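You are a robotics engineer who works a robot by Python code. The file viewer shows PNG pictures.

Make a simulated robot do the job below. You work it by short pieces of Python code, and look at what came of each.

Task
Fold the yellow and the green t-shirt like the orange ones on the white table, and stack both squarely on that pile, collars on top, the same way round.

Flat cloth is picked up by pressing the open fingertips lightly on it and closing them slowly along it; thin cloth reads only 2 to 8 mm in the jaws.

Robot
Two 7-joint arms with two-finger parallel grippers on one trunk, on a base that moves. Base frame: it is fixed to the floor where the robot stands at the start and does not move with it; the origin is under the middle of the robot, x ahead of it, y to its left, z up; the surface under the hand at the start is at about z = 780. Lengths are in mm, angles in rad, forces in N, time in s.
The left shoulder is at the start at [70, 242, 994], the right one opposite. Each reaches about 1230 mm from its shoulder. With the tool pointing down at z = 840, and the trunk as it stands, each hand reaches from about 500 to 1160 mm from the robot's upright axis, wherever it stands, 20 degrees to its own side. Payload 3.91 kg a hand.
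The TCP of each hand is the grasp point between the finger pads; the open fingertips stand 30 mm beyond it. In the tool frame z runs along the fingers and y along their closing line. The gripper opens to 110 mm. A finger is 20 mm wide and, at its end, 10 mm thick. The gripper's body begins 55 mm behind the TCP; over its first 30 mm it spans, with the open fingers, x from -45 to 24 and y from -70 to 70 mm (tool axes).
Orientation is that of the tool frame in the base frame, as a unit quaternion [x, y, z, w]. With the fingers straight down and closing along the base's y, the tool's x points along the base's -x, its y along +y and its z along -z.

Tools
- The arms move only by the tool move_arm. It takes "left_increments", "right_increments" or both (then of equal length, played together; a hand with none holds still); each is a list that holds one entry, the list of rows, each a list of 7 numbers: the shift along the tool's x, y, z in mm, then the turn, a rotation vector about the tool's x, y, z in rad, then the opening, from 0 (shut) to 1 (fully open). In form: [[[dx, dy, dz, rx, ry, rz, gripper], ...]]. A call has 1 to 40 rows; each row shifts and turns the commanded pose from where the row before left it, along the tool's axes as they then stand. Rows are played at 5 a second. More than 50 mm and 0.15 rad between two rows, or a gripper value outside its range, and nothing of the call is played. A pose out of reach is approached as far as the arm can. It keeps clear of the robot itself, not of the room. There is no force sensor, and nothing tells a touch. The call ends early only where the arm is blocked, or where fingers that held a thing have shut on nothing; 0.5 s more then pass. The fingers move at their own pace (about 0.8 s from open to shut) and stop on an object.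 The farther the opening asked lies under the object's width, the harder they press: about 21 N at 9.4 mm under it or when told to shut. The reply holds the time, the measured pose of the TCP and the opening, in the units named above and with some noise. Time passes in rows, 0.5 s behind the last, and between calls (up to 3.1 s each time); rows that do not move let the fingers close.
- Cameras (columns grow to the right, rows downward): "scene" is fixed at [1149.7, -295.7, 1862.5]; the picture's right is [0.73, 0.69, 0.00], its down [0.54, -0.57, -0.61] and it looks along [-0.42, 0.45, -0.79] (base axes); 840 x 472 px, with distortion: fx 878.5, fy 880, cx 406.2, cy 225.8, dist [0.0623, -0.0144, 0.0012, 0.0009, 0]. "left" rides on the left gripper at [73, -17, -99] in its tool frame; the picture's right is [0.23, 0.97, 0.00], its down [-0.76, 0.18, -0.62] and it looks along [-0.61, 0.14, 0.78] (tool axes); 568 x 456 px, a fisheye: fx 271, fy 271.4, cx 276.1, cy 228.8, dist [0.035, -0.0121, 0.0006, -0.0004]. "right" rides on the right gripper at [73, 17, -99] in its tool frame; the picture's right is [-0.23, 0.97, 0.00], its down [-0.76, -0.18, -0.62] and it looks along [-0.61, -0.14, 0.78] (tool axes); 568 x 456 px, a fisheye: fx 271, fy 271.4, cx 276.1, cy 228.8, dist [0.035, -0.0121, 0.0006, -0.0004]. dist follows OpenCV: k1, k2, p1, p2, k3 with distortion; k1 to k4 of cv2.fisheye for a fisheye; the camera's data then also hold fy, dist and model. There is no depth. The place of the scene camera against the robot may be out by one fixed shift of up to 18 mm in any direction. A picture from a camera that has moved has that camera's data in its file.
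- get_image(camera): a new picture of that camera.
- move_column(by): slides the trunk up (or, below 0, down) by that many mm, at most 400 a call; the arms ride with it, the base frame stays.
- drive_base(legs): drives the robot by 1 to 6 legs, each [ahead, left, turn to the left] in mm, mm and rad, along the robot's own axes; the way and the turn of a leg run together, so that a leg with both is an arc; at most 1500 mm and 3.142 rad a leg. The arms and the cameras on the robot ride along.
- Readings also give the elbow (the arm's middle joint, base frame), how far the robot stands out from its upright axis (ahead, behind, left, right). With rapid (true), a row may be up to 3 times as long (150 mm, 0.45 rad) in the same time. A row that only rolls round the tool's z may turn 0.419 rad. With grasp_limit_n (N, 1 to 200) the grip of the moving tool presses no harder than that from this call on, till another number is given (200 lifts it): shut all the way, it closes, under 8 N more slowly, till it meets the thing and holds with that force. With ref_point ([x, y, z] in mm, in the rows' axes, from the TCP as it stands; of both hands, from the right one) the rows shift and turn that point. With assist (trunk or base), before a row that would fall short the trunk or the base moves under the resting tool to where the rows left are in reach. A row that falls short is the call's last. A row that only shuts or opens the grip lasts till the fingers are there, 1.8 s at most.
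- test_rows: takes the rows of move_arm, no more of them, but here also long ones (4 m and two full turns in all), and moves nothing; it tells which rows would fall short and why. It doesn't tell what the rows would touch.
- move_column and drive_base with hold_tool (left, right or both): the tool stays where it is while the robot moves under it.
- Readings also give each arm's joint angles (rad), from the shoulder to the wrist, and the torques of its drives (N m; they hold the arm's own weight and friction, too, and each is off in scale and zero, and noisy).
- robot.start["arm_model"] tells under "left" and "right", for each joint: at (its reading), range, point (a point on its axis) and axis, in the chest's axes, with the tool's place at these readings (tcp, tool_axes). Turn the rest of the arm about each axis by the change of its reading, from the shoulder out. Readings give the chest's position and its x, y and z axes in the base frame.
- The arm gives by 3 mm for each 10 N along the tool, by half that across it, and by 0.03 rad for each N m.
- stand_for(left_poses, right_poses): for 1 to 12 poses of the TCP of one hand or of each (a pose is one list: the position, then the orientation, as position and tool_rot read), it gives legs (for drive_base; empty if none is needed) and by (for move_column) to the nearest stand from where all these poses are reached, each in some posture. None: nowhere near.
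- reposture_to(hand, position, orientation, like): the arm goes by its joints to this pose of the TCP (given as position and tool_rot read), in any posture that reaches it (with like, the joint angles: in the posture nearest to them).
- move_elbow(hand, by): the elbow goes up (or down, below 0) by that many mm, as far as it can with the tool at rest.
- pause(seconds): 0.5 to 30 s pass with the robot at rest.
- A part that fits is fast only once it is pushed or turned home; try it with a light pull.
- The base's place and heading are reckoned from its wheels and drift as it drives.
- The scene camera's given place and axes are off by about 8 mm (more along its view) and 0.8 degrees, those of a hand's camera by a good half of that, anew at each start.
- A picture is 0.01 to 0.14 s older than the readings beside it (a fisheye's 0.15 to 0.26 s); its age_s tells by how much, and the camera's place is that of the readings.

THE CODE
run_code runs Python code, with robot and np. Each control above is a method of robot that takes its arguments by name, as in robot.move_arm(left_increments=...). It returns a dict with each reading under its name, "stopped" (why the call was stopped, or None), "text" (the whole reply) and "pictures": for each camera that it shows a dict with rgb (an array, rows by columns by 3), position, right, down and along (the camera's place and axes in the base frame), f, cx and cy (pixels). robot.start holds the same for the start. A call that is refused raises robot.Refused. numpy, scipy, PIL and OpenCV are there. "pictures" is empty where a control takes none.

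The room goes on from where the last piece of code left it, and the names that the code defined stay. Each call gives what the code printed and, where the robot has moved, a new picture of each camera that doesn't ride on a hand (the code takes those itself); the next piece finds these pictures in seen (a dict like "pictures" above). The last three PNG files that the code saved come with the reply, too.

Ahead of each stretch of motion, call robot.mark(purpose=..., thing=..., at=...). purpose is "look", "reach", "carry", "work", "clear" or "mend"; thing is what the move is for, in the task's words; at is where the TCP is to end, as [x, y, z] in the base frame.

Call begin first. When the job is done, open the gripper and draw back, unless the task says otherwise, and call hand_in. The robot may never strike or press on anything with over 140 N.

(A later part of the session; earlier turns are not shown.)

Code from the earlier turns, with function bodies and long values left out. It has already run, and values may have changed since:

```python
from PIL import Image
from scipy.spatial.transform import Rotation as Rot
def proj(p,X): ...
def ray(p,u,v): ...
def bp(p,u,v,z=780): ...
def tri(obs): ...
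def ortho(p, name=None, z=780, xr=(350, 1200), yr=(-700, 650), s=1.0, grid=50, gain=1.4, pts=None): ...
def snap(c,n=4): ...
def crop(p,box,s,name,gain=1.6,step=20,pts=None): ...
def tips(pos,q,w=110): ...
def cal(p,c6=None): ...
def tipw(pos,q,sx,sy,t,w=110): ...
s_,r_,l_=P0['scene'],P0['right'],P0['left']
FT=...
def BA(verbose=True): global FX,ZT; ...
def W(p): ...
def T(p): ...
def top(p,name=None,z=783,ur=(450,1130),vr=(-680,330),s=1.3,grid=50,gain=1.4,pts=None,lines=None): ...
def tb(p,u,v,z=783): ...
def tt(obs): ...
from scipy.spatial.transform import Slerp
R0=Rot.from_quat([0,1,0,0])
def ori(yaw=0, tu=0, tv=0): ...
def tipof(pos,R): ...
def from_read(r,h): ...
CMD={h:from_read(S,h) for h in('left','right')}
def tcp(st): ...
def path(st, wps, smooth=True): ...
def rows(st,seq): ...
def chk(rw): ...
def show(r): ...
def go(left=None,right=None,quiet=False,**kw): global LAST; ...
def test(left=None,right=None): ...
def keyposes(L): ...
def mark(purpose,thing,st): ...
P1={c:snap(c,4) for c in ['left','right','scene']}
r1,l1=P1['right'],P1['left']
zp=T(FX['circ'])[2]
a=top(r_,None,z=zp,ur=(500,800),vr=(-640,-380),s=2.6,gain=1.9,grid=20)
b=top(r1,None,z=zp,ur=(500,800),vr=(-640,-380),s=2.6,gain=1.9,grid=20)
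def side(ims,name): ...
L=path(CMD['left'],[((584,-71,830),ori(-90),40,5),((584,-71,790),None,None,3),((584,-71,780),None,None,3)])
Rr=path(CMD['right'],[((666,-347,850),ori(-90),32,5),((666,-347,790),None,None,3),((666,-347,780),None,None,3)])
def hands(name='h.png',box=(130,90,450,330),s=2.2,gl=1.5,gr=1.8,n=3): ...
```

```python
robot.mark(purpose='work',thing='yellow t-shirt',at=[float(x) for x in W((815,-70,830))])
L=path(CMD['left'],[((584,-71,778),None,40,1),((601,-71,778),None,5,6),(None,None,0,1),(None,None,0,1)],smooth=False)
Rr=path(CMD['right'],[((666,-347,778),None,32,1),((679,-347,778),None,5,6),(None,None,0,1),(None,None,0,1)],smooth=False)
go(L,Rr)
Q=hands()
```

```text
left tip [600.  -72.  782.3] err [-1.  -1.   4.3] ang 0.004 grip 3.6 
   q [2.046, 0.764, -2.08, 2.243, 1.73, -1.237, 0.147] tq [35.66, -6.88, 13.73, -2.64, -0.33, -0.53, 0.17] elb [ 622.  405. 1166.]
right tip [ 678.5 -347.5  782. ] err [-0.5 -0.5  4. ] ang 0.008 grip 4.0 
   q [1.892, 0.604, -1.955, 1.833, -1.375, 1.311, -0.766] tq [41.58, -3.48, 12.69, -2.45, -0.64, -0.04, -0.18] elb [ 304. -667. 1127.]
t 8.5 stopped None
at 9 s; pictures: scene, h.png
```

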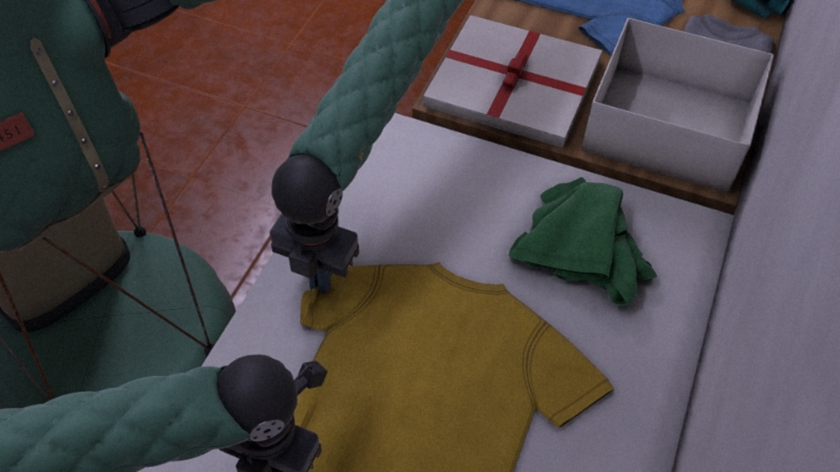

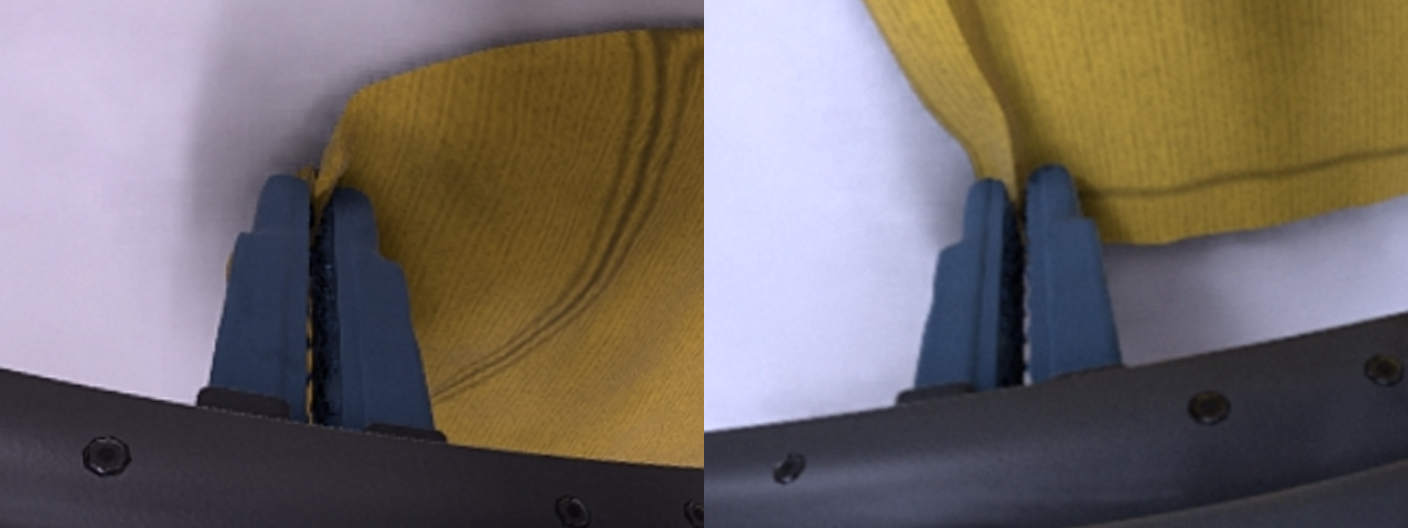

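```python
sc=snap('scene',3);top(sc,'a.png',ur=(500,1080),vr=(-400,100),s=2,grid=20,z=782)
top(Q['right'],'b.png',ur=(600,1000),vr=(-400,-150),s=2.5,grid=20,z=782)
```

```text
at 9 s; pictures: a.png, b.png
```

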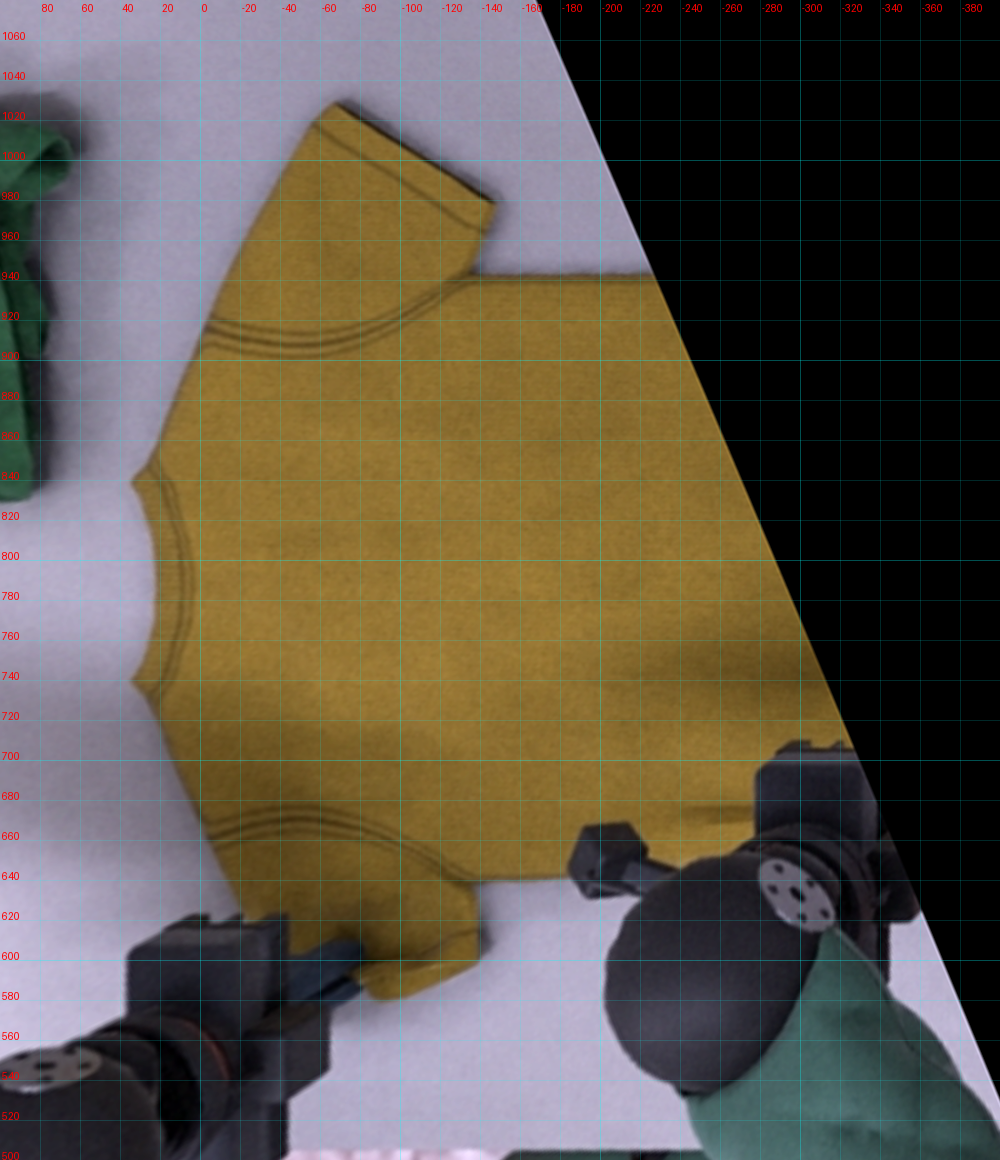

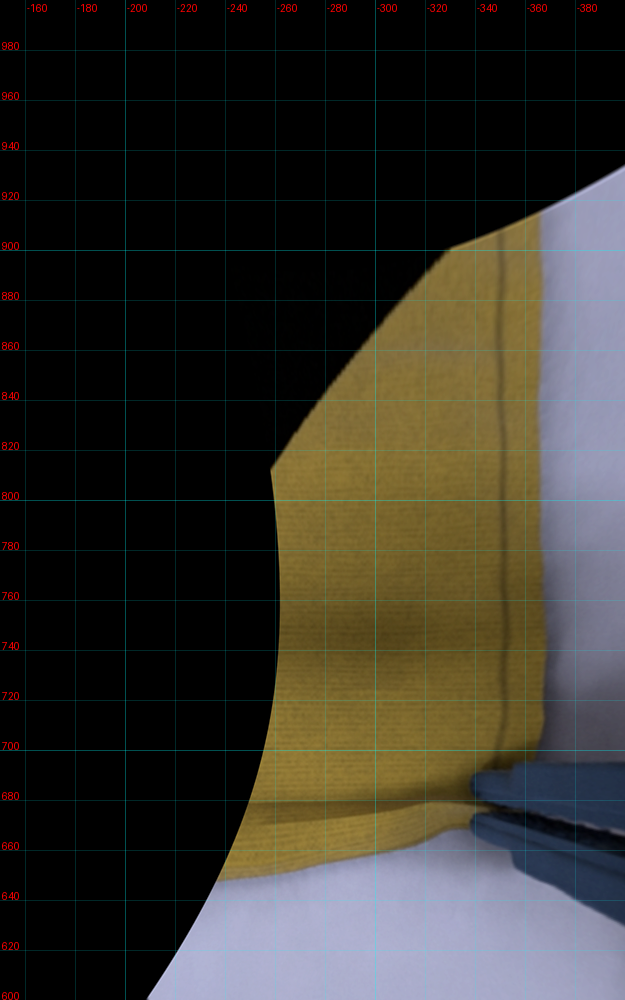

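```python
def arc(st,end,h,R1,n,lift0=0):
    # half-ellipse from st to end with height h above the chord
    a=np.array(st[0],float);b=np.array(end,float);o=[]
    sl=Slerp([0,1],Rot.concatenate([st[1],R1]))
    for i in range(1,n+1):
        s=i/n; e=s-np.sin(2*np.pi*s)/(2*np.pi)*0.5
        ph=np.pi*e; f=0.75*(1-np.cos(ph))/2+0.25*e
        p=a+(b-a)*f; p[2]=a[2]+(b[2]-a[2])*e+h*np.sin(ph)
        o.append((p,sl(e),st[2]))
    return o
L=arc(CMD['left'],(807,-71,800),85,ori(-90,45),14)
Rr=arc(CMD['right'],(731,-347,797),26,ori(-90,45),14)
go(L,Rr)
Q=hands(box=(0,0,568,330),s=1.3)
sc=snap('scene',3);top(sc,'a.png',ur=(560,1080),vr=(-400,100),s=2,grid=20,z=784)
```

```text
left tip [805.4 -71.3 801.6] err [-1.6 -0.3  1.6] ang 0.002 grip 3.5 
   q [1.782, 0.649, -1.969, 1.393, 2.447, -1.754, -0.552] tq [52.81, -4.06, 18.5, -3.97, 0.27, -0.68, -0.01] elb [ 669.  332. 1075.]
right tip [ 730.2 -347.2  799.1] err [-0.8 -0.2  2.1] ang 0.004 grip 3.8 
   q [1.803, 0.271, -2.053, 1.213, -0.843, 1.963, -1.075] tq [55.25, 0.45, 12.81, -5.94, -0.07, 0.8, -0.1] elb [ 432. -536. 1100.]
t 12.2 stopped None
at 12 s; pictures: scene, h.png, a.png
```

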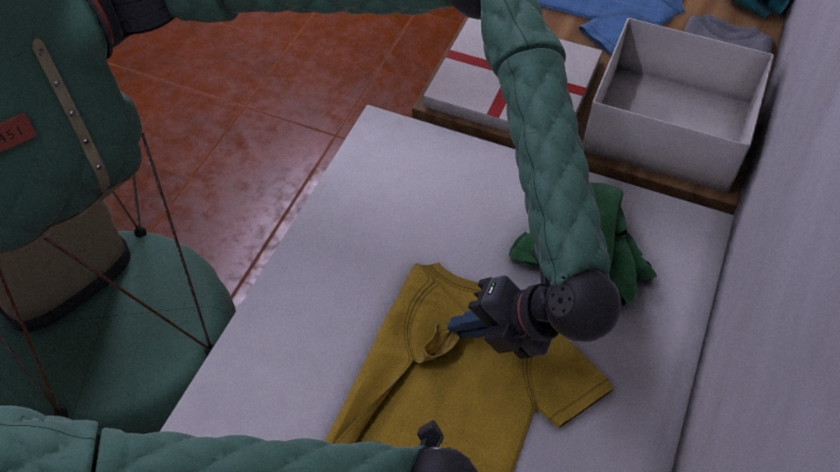

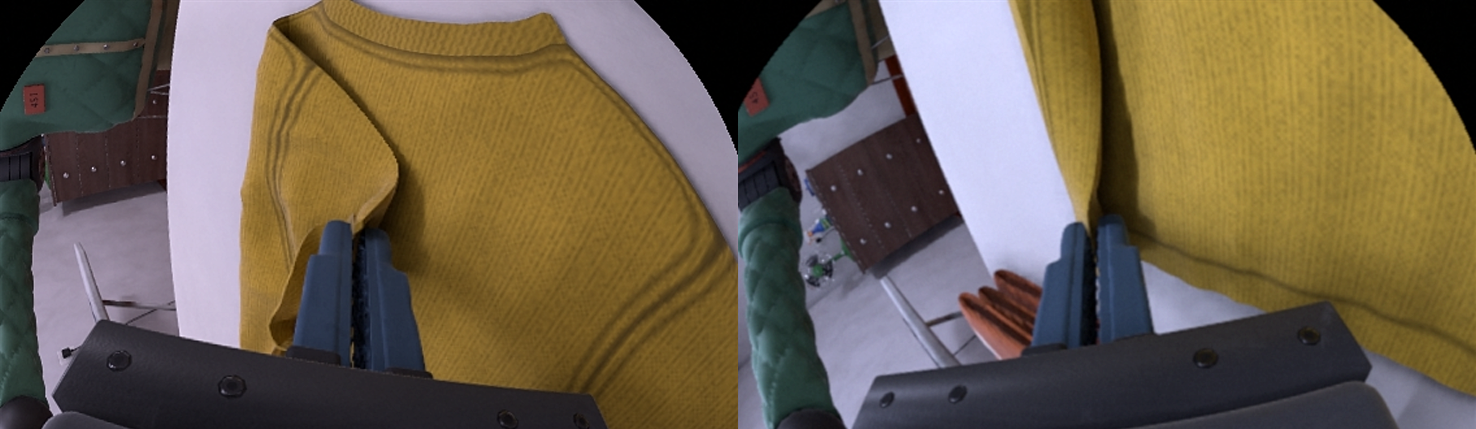

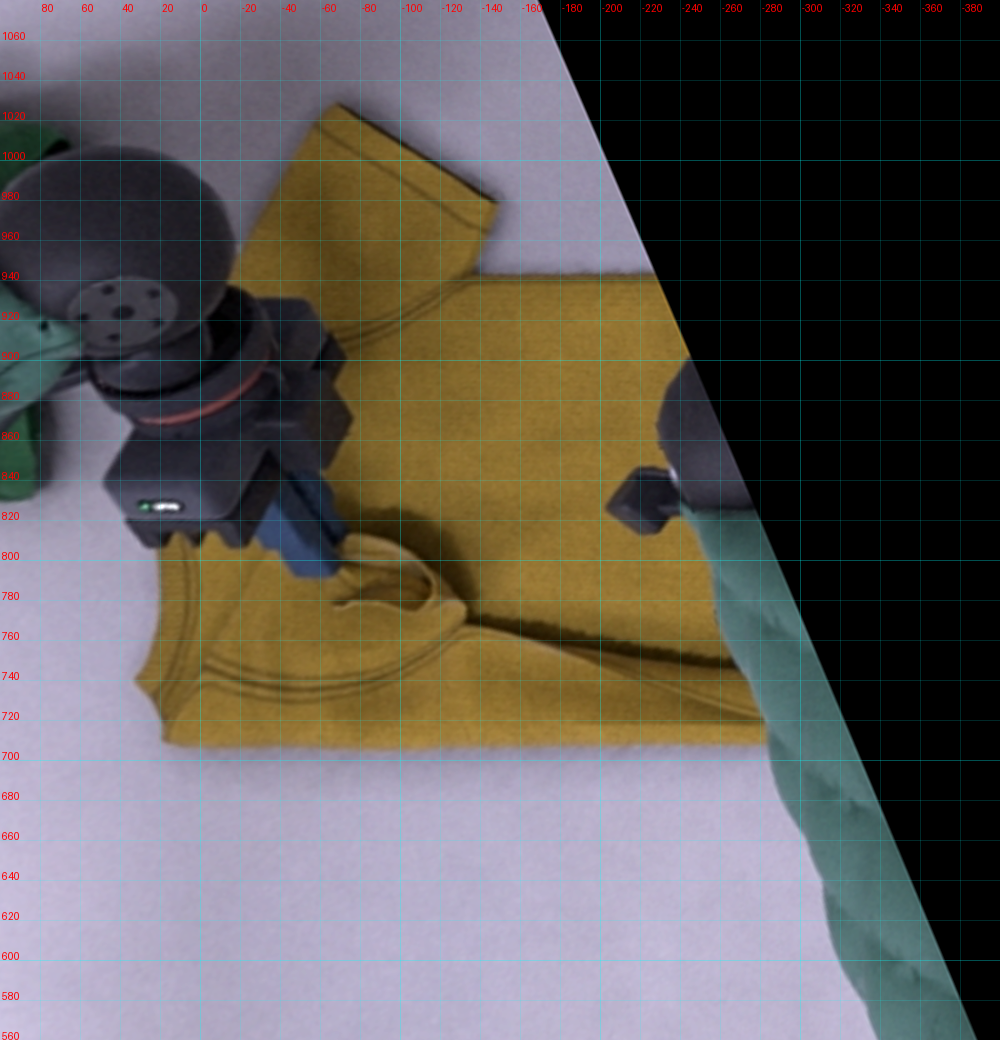

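```python
def release_wps(st,w,back,n1=3,n2=3):
    R=st[1];y=R.apply([0,1,0]);y=y if y[2]>0 else -y
    p1=st[0]+y*(w-4)/2; p2=p1-R.apply([0,0,back])
    return p1,p2
robot.mark(purpose='clear',thing='yellow t-shirt',at=[float(x) for x in W((990,-68,880))])
p1,p2=release_wps(CMD['left'],36,45)
st=(CMD['left'][0],CMD['left'][1],4)
L=path(st,[(p1,None,36,3)],smooth=False);L+=path(L[-1],[(p1,None,36,1),(p2+[12,0,-4],None,40,4),((990,-68,865),ori(-90),40,7)])
p1,p2=release_wps(CMD['right'],32,45)
st=(CMD['right'][0],CMD['right'][1],4)
Rr=path(st,[(p1,None,32,3)],smooth=False);Rr+=path(Rr[-1],[(p1,None,32,1),(p2+[12,0,-4],None,32,4),((915,-345,875),ori(-90),30,7)])
go(L,Rr)
Q=hands(box=(0,0,568,330),s=1.3)
sc=snap('scene',3);top(sc,'a.png',ur=(560,1080),vr=(-400,100),s=2,grid=20,z=784)
```

```text
left tip [988.4 -68.3 866.6] err [-1.6 -0.3  1.6] ang 0.003 grip 39.5 
   q [1.948, 0.606, -2.021, 1.293, 1.922, -1.436, -0.623] tq [53.55, -6.67, 18.16, -6.51, -0.27, -0.33, 0.12] elb [ 656.  317. 1149.]
right tip [ 914.5 -344.9  876.4] err [-0.5  0.1  1.4] ang 0.003 grip 29.2 
   q [1.955, 0.197, -2.093, 1.077, -1.028, 1.386, -1.194] tq [56.72, 0.44, 12.87, -9.65, -0.4, 0.07, -0.24] elb [ 430. -495. 1178.]
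t 16.9 stopped None
at 17 s; pictures: scene, h.png, a.png
```

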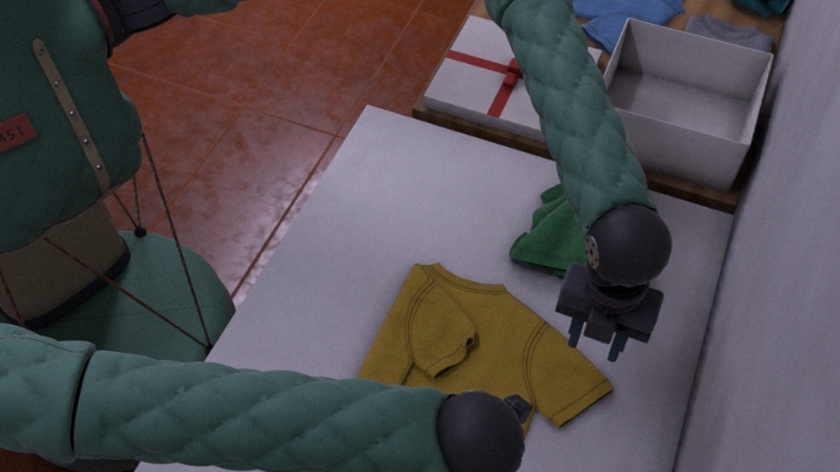

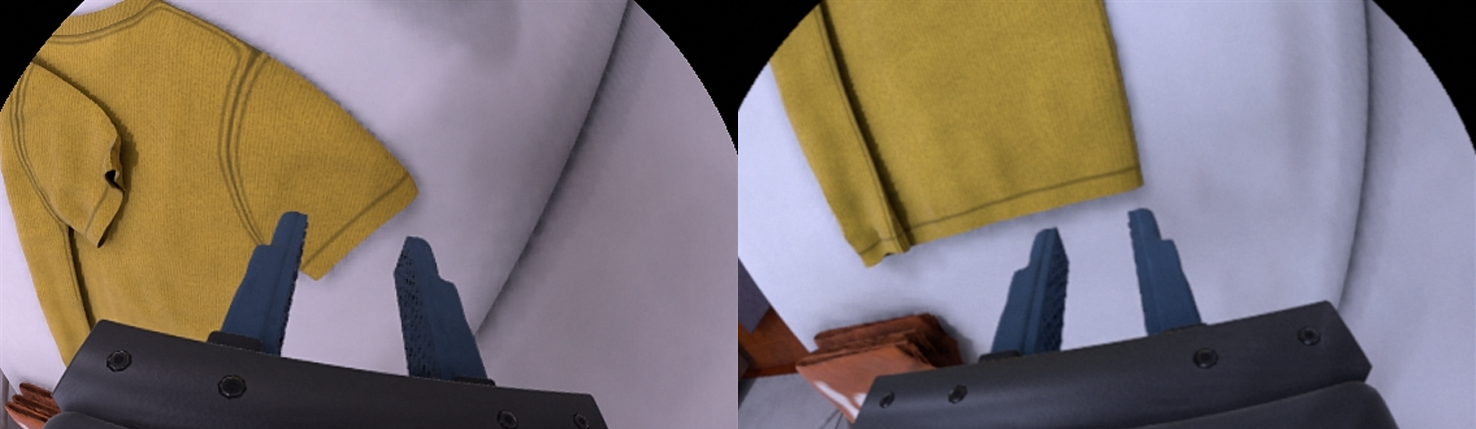

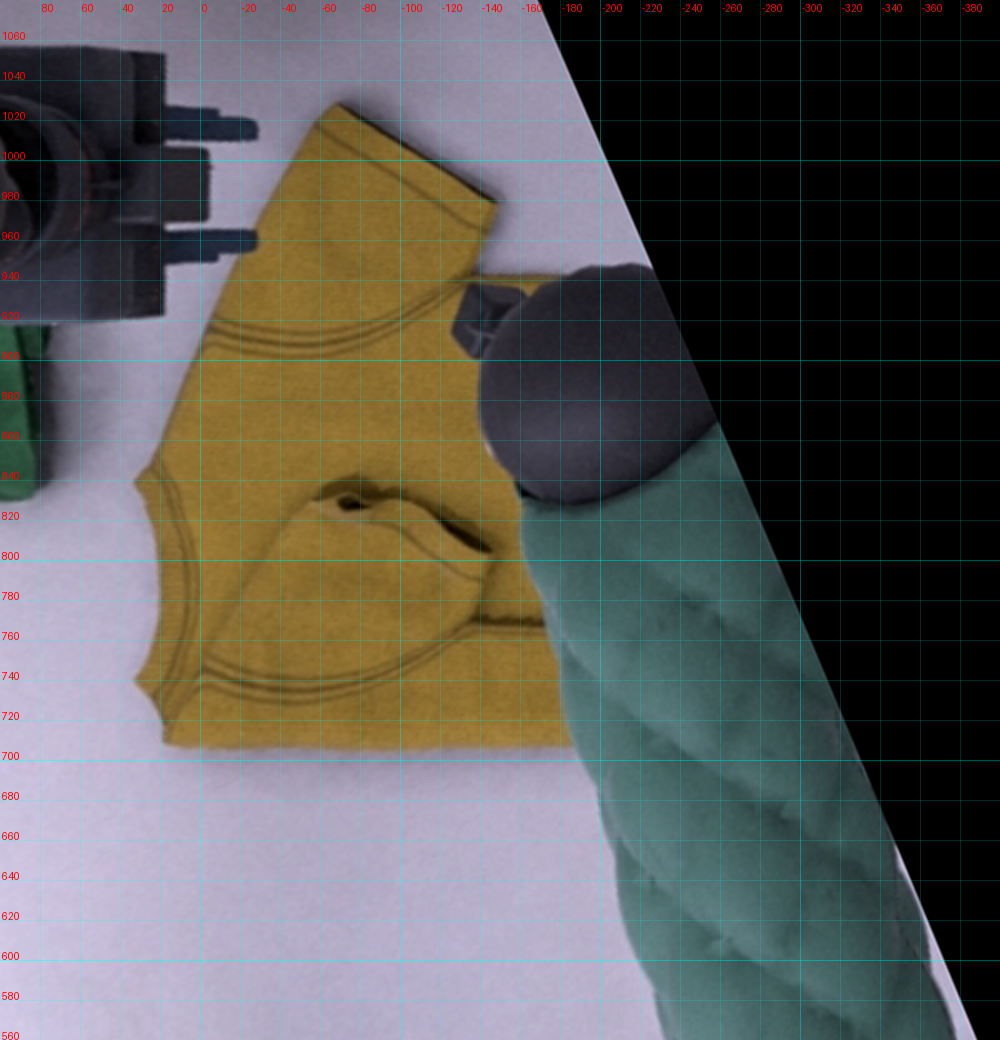

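```python
top(Q['right'],'a.png',ur=(660,1000),vr=(-420,-180),s=3,grid=20,z=785,gain=1.7)
top(Q['left'],'b.png',ur=(720,1080),vr=(-250,60),s=3,grid=20,z=784)
crop(Q['right'],(20,80,200,330),4,'c.png',gain=2,step=0)
```

```text
at 17 s; pictures: a.png, b.png, c.png
```

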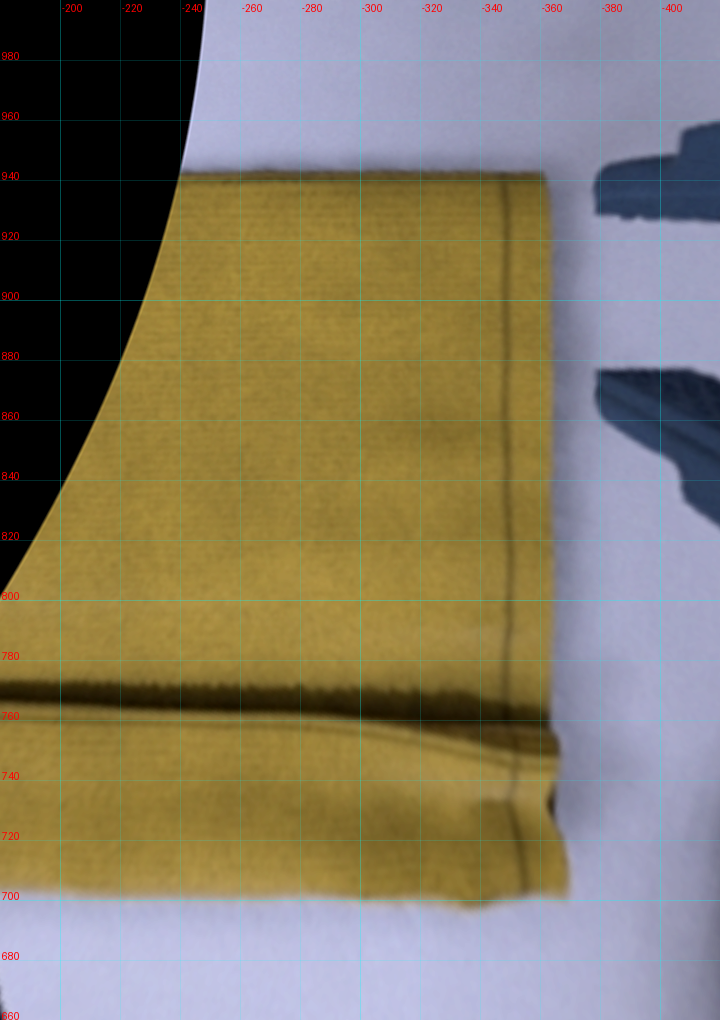

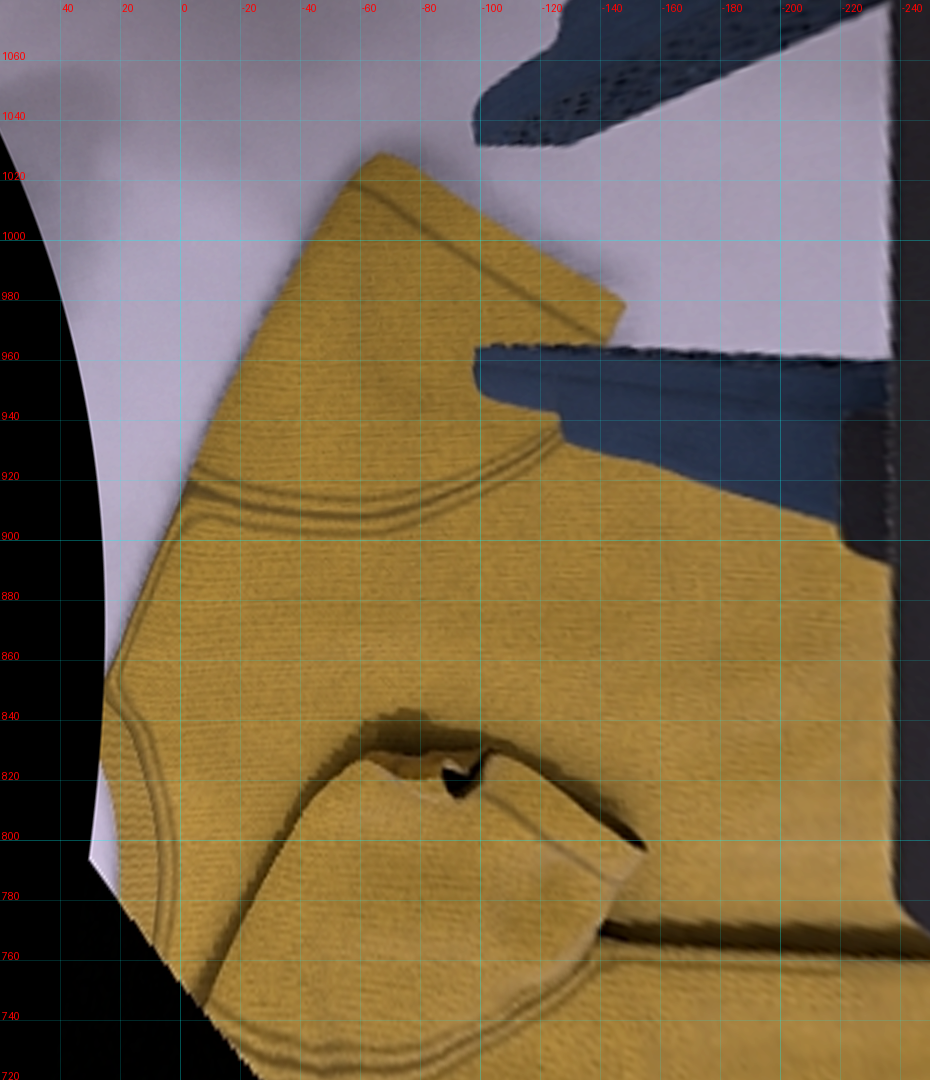

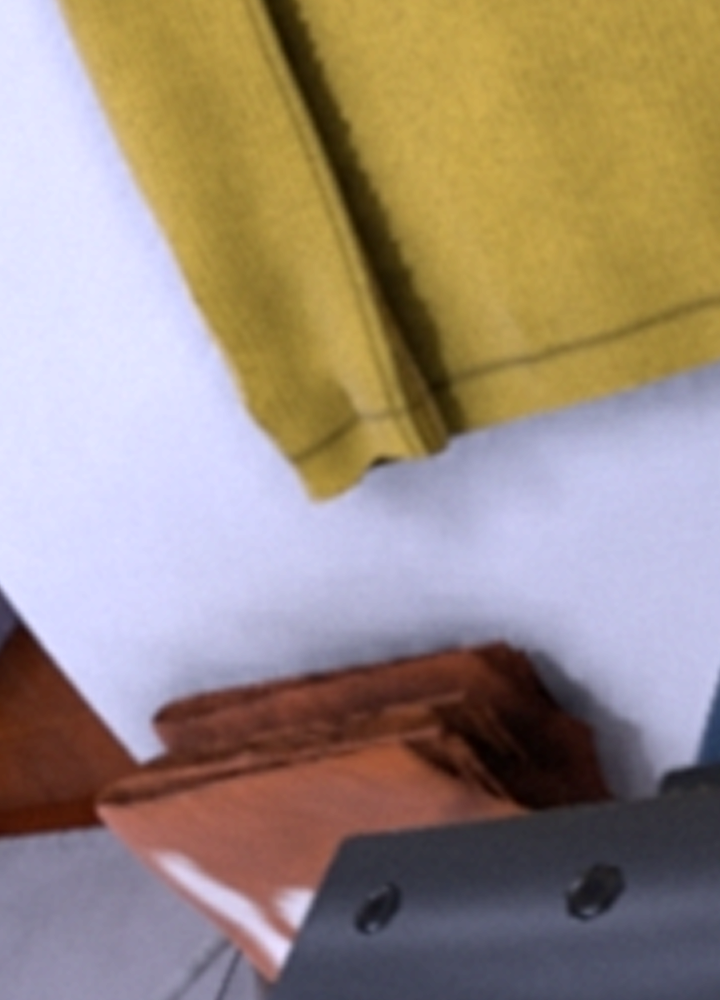

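```python
def pinch(st,c,R,w,d,z=778,n0=5,lead=1,nc=5):
    # come down on centre c (u,v), opening w, then close while shifting along d so the inner finger stays still
    c=np.array([c[0],c[1],z],float);d=np.array([d[0],d[1],0.])
    s=path(st,[(c+[0,0,22],R,w,n0),(c+[0,0,5],None,None,2),(c,None,None,2)])
    sh=(w-4)/2
    for i in range(1,nc+2):
        f=min(1,(i+0.0)/nc); g=min(1,max(0,(i-0.5*lead)/nc))
        s.append((c+d*sh*f,R,w+(4-w)*g if i<=nc else 0))
    s.append((s[-1][0],R,0))
    return s
robot.mark(purpose='reach',thing='yellow t-shirt',at=[float(x) for x in W((1006,-71,810))])
L=pinch(CMD['left'],(1005,-71),ori(-90),34,(-1,0),n0=4)
Rr=pinch(CMD['right'],(924,-347),ori(-90),28,(-1,0),n0=4)
go(L,Rr)
Q=hands()
sc=snap('scene',3);top(sc,'a.png',ur=(640,1080),vr=(-300,100),s=2,grid=20,z=784)
```

```text
left tip [989.  -71.1 782.3] err [-1.  -0.1  4.3] ang 0.003 grip 3.6 
   q [1.868, 0.6, -2.051, 1.304, 1.883, -1.339, -0.609] tq [48.38, -5.88, 15.24, -4.5, -0.12, -0.37, -0.01] elb [ 666.  311. 1113.]
right tip [ 911.7 -346.4  782. ] err [-0.3  0.6  4. ] ang 0.005 grip 4.3 
   q [1.868, 0.206, -2.117, 1.11, -1.086, 1.286, -1.169] tq [50.45, 0.06, 11.12, -7.88, -0.24, 0.18, -0.1] elb [ 442. -504. 1132.]
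t 20.5 stopped None
at 21 s; pictures: scene, h.png, a.png
```

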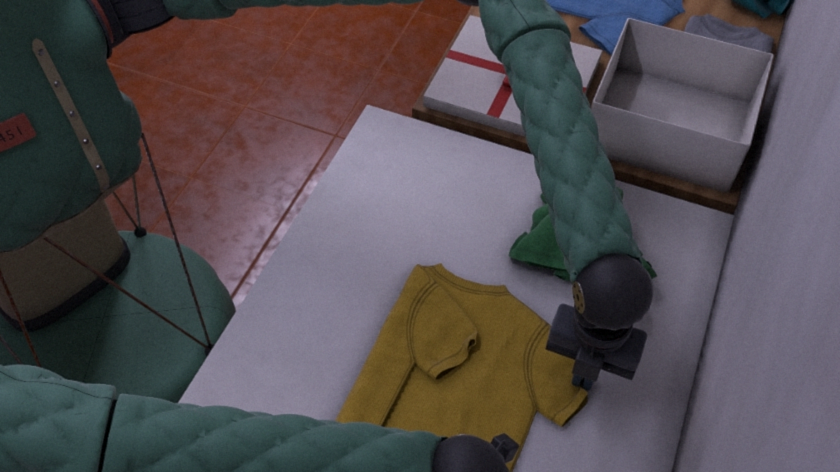

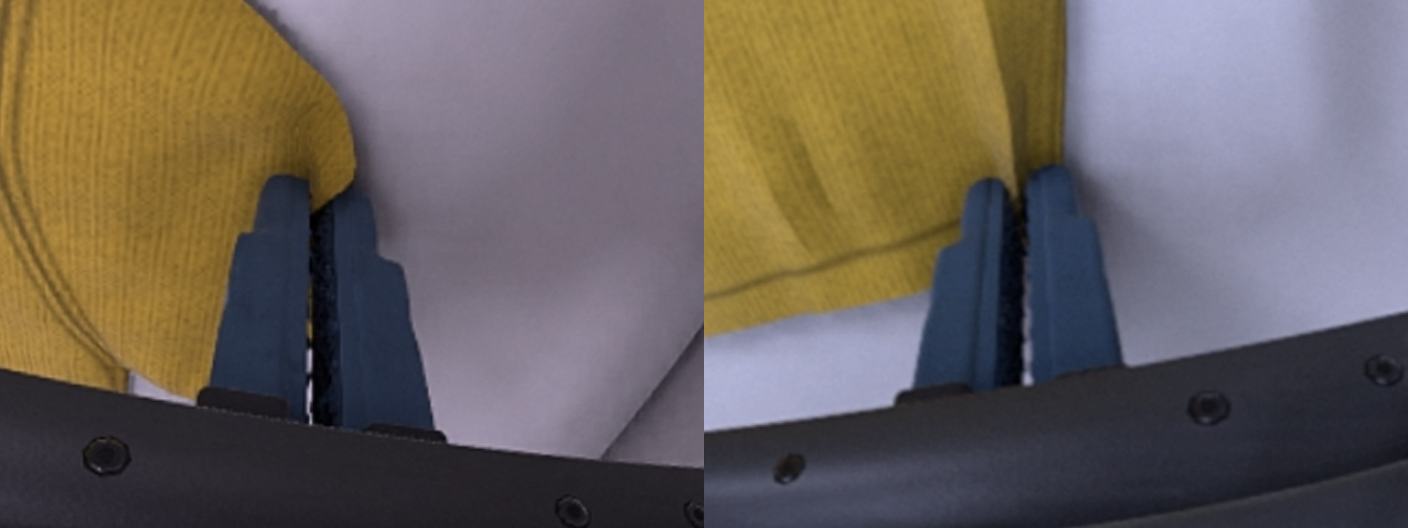

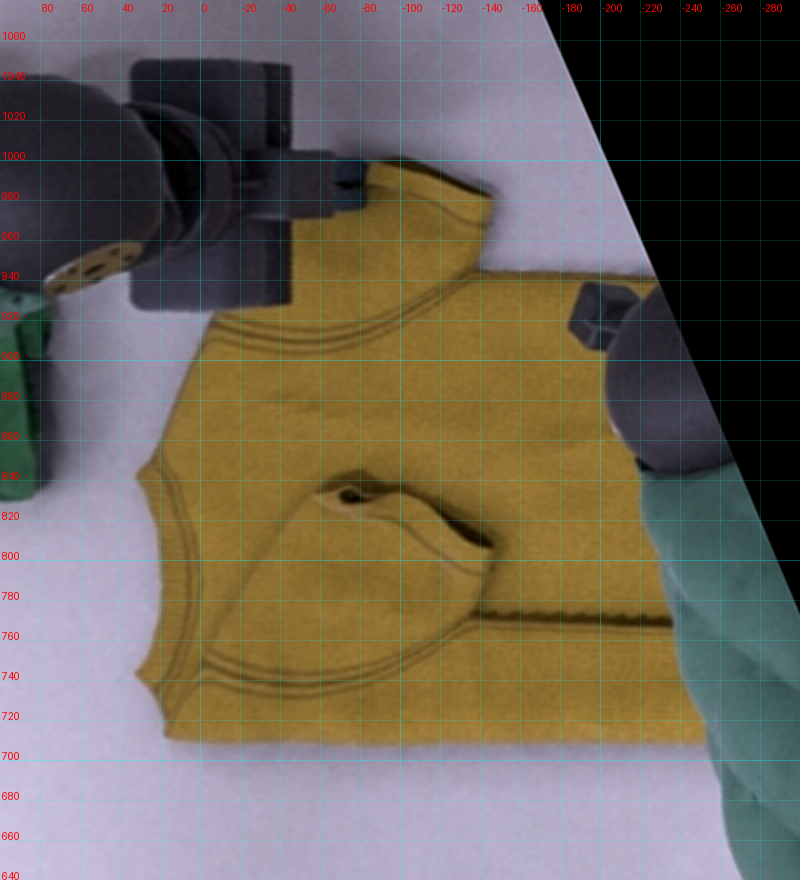

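```python
robot.mark(purpose='work',thing='yellow t-shirt',at=[float(x) for x in W((750,-71,827))])
L=arc(CMD['left'],(772,-71,805),85,ori(-90,-50),14)
Rr=arc(CMD['right'],(836,-347,797),29,ori(-90,-45),14)
go(L,Rr)
Q=hands(box=(0,0,568,330),s=1.3)
sc=snap('scene',3);top(sc,'a.png',ur=(640,1000),vr=(-340,100),s=2.4,grid=20,z=786)
```

```text
left tip [771.  -71.5 805.9] err [-1.  -0.5  0.9] ang 0.004 grip 3.6 
   q [2.028, 0.726, -2.185, 2.236, 0.791, -1.412, 0.442] tq [40.05, -6.87, 16.67, -2.83, -1.02, -0.63, -0.01] elb [ 631.  386. 1162.]
right tip [ 835.4 -347.3  798.7] err [-0.6 -0.3  1.7] ang 0.007 grip 4.2 
   q [1.974, 0.534, -2.161, 1.824, -2.166, 0.712, -0.243] tq [47.86, -3.43, 15.64, -4.56, -0.48, 0.14, -0.16] elb [ 319. -641. 1164.]
t 24.4 stopped None
at 28 s; pictures: scene, h.png, a.png
```

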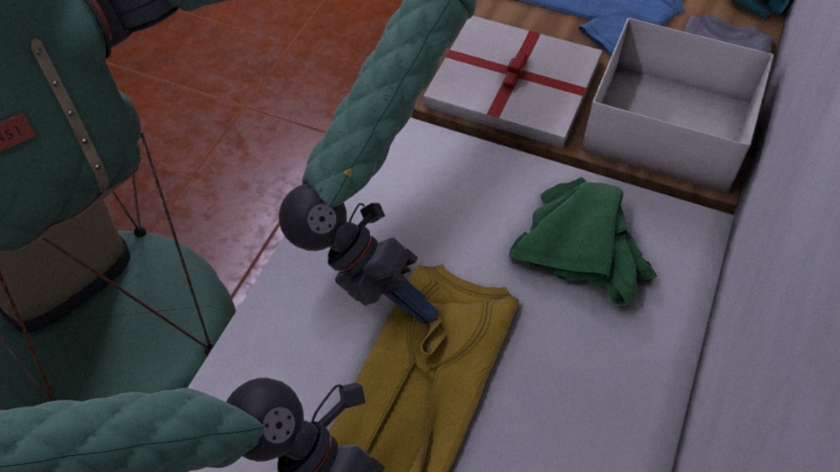

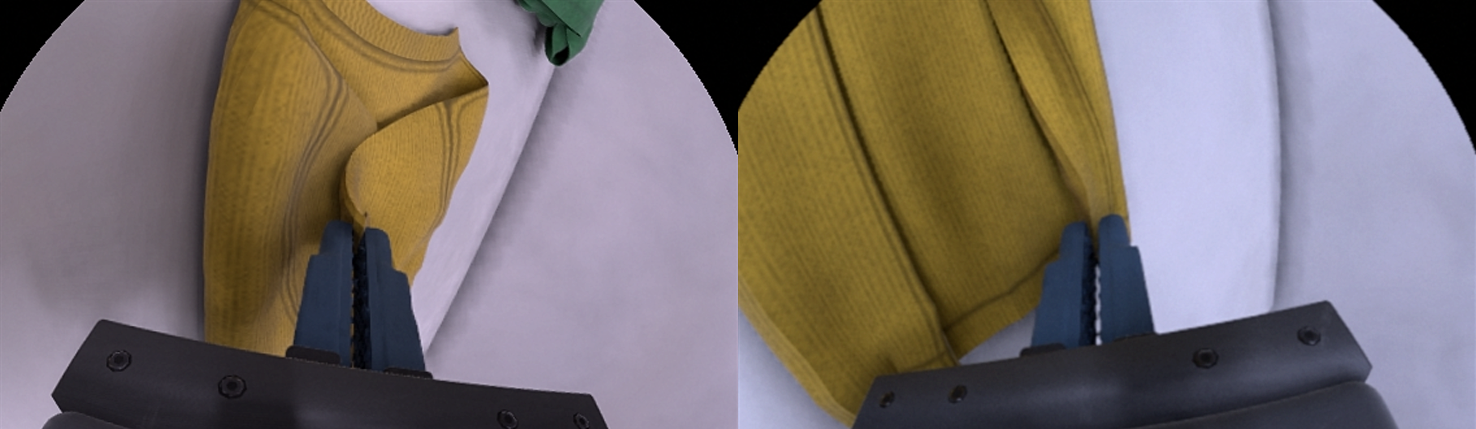

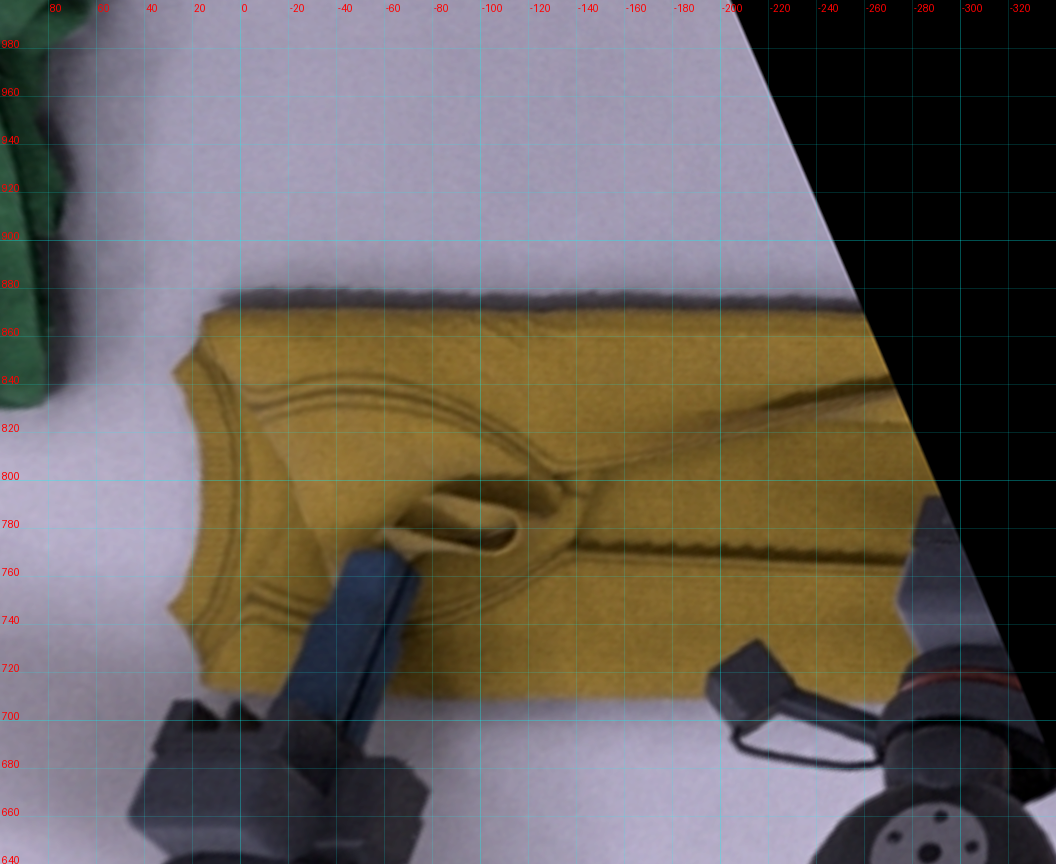

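```python
robot.mark(purpose='clear',thing='yellow t-shirt',at=[float(x) for x in W((700,-71,910))])
p1,p2=release_wps(CMD['left'],26,45)
st=(CMD['left'][0],CMD['left'][1],4)
L=path(st,[(p1,None,26,2)],smooth=False);L+=path(L[-1],[(p1,None,26,1),(p1+[-45,0,2],None,26,4),((715,-85,885),ori(-90,-15),34,5)])
p1,p2=release_wps(CMD['right'],24,45)
st=(CMD['right'][0],CMD['right'][1],4)
Rr=path(st,[(p1,None,24,2)],smooth=False);Rr+=path(Rr[-1],[(p1,None,24,1),(p1+[-38,0,4],None,24,4),((785,-355,890),ori(-90,-10),34,5)])
go(L,Rr)
Q=hands(box=(60,0,508,300),s=1.6)
sc=snap('scene',3);top(sc,'a.png',ur=(640,1000),vr=(-340,100),s=2.4,grid=20,z=788)
top(Q['right'],'b.png',ur=(660,920),vr=(-420,-180),s=3,grid=20,z=787,gain=1.7)
```

```text
left tip [714.1 -85.3 885.8] err [-0.9 -0.3  0.8] ang 0.003 grip 32.5 
   q [2.11, 0.77, -1.981, 2.098, 1.618, -1.372, 0.049] tq [40.16, -8.91, 17.35, -5.56, -0.5, -0.42, 0.07] elb [ 609.  410. 1193.]
right tip [ 784.2 -354.9  891.8] err [-0.8  0.1  1.8] ang 0.007 grip 34.2 
   q [2.093, 0.476, -2.08, 1.623, -1.222, 1.175, -0.923] tq [46.76, -1.73, 15.3, -8.07, -0.36, -0.07, 0.0] elb [ 318. -608. 1225.]
t 30.7 stopped None
at 31 s; pictures: scene, h.png, a.png, b.png
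```

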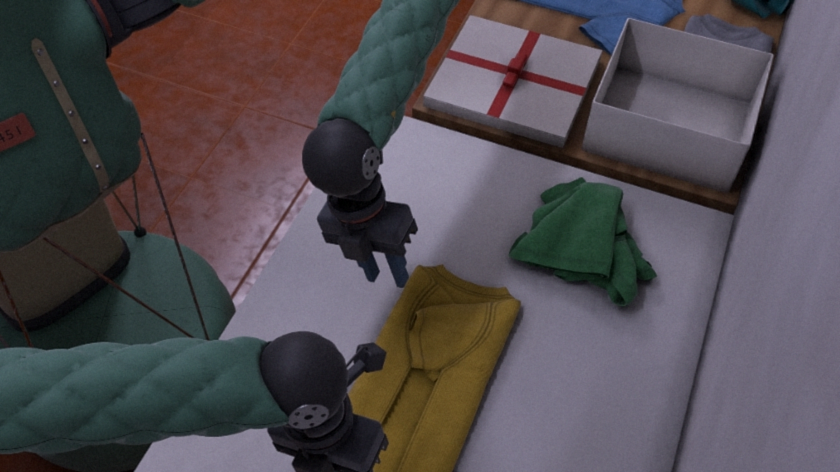

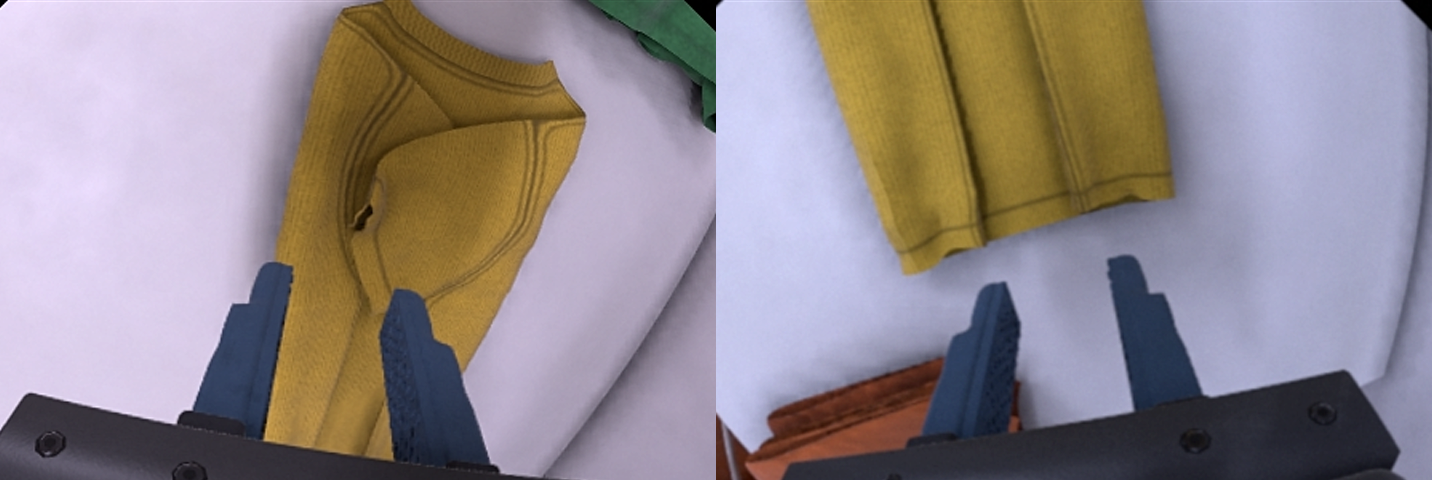

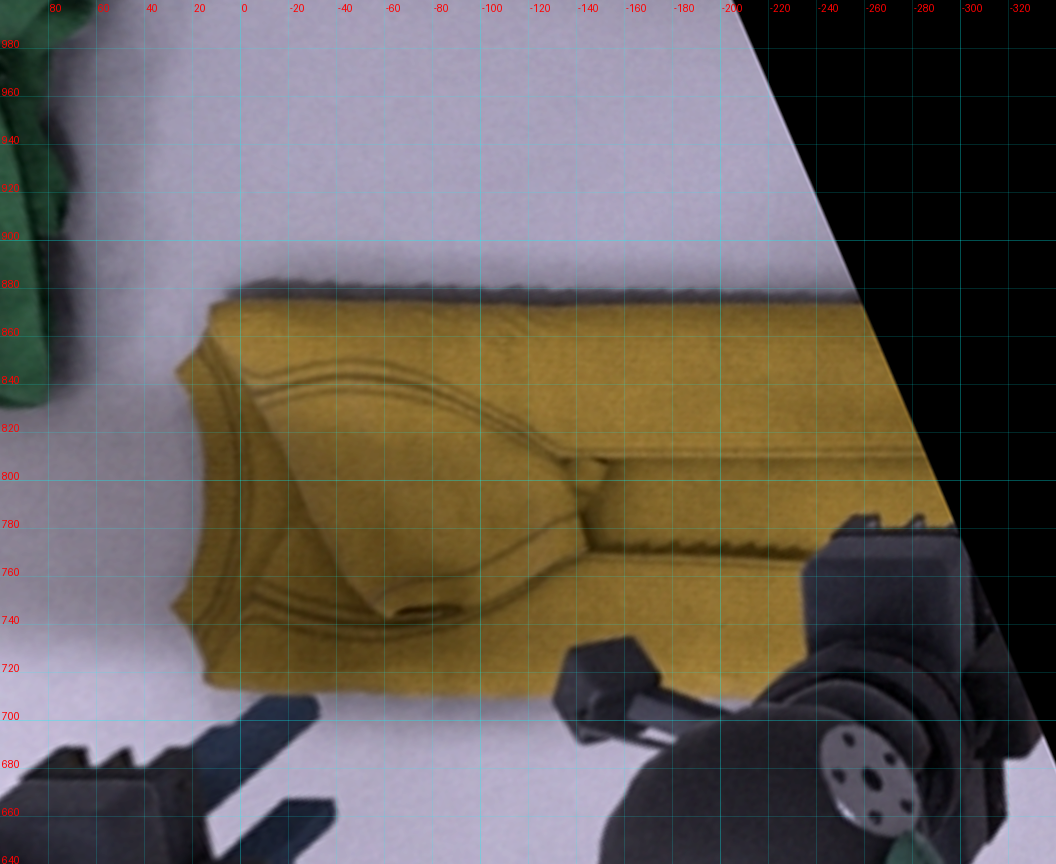

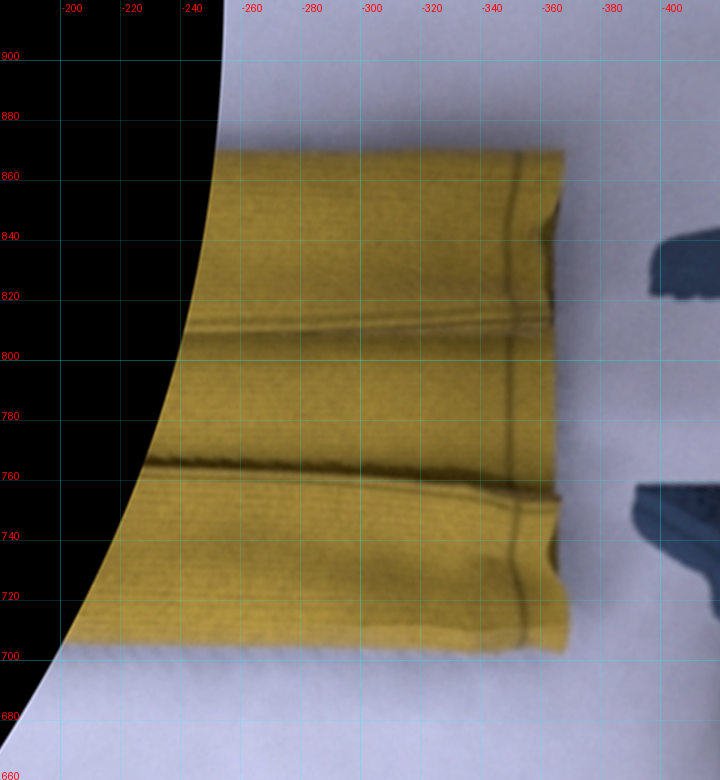

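```python
def ori2(lean=0,tv=0,pair=0,yaw=-180):
    # closing along v (for pair=0); lean>0 leans the body to +u, tv>0 to +v; pair turns it all about z
    return Rot.from_euler('z',pair,degrees=True)*Rot.from_euler('x',-tv,degrees=True)*Rot.from_euler('y',lean,degrees=True)*Rot.from_euler('z',yaw,degrees=True)*R0
def pairpose(c,sp,tv,pair,lean,g=30):
    e=Rot.from_euler('z',pair,degrees=True).apply([sp/2,0,0]);c=np.array(c,float)
    return (c+e,ori2(lean[0],tv,pair),g),(c-e,ori2(-lean[1],tv,pair),g)
for lean in [(0,0),(6,6),(10,10),(14,14)]:
    ks=[((794,-10,850),135,5,0),((794,-10,780),135,5,0),((792,-172,885),135,-15,0),((788,-319,808),135,-33,0),((788,-345,785),135,-7,0),((788,-260,950),135,-7,0),((680,-380,1010),135,-7,45),((570,-511,1000),135,-7,90),((700,-511,835),135,-10,90)]
    pp=[pairpose(*k,lean) for k in ks]
    Ls=[((np.array([862,0,890.])),pp[0][0][1],30)]+[p[0] for p in pp];Rs=[((np.array([715,-200,890.])),pp[0][1][1],30)]+[p[1] for p in pp]
    print(lean);test(Ls,Rs)
```

```text
(0, 0)
every row is in reach
(6, 6)
every row is in reach
(10, 10)
every row is in reach
(14, 14)
every row is in reach
at 31 s; pictures: scene
```

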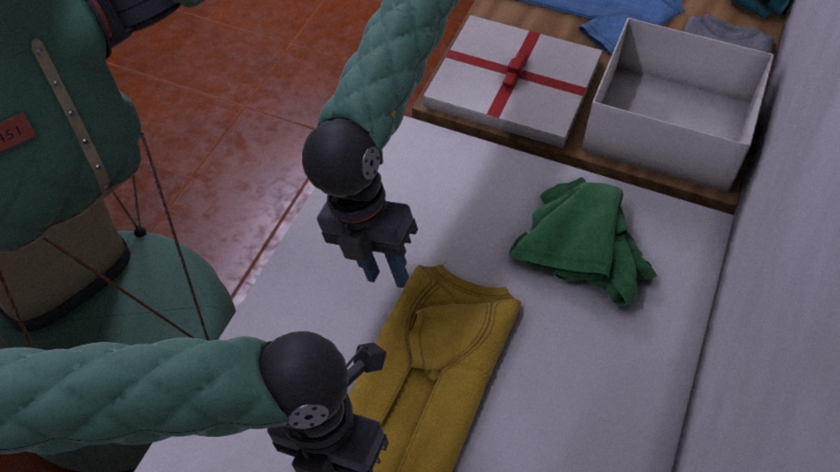

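```python
for sp in (110,80,40):
    pp=pairpose((794,-10,850),sp,0,0,(0,0));print(sp);test([pp[0]],[pp[1]])
side([top(Q['left'],None,ur=(690,900),vr=(-100,60),s=4,grid=20,z=784,gain=1.7),top(sc,None,ur=(690,900),vr=(-100,60),s=4,grid=20,z=784,gain=1.7)],'a.png')
```

```text
110
right hand would fall short: row 1 (row 1: the arm would meet the other arm; short by 62.0 mm and 0.279 rad; the last pose is in reach with the trunk moved by -250.0 mm; with assist the robot looks for a place from which the rows are in reach)
80
left hand would fall short: row 1 (row 1: the arm would meet the other arm; short by 7.0 mm and 0.07 rad; another posture of the arm reaches the last pose; with assist the robot looks for a place from which the rows are in reach)
right hand would fall short: row 1 (row 1: the arm would meet the other arm; short by 90.0 mm and 0.401 rad; the last pose is in reach with the trunk moved by -100.0 mm; with assist the robot looks for a place from which the rows are in reach)
40
right hand would fall short: row 1 (row 1: the arm would meet the other arm; short by 101.0 mm and 0.471 rad; the last pose is in reach with the trunk moved by -100.0 mm; with assist the robot looks for a place from which the rows are in reach)
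at 31 s; pictures: scene, a.png
```

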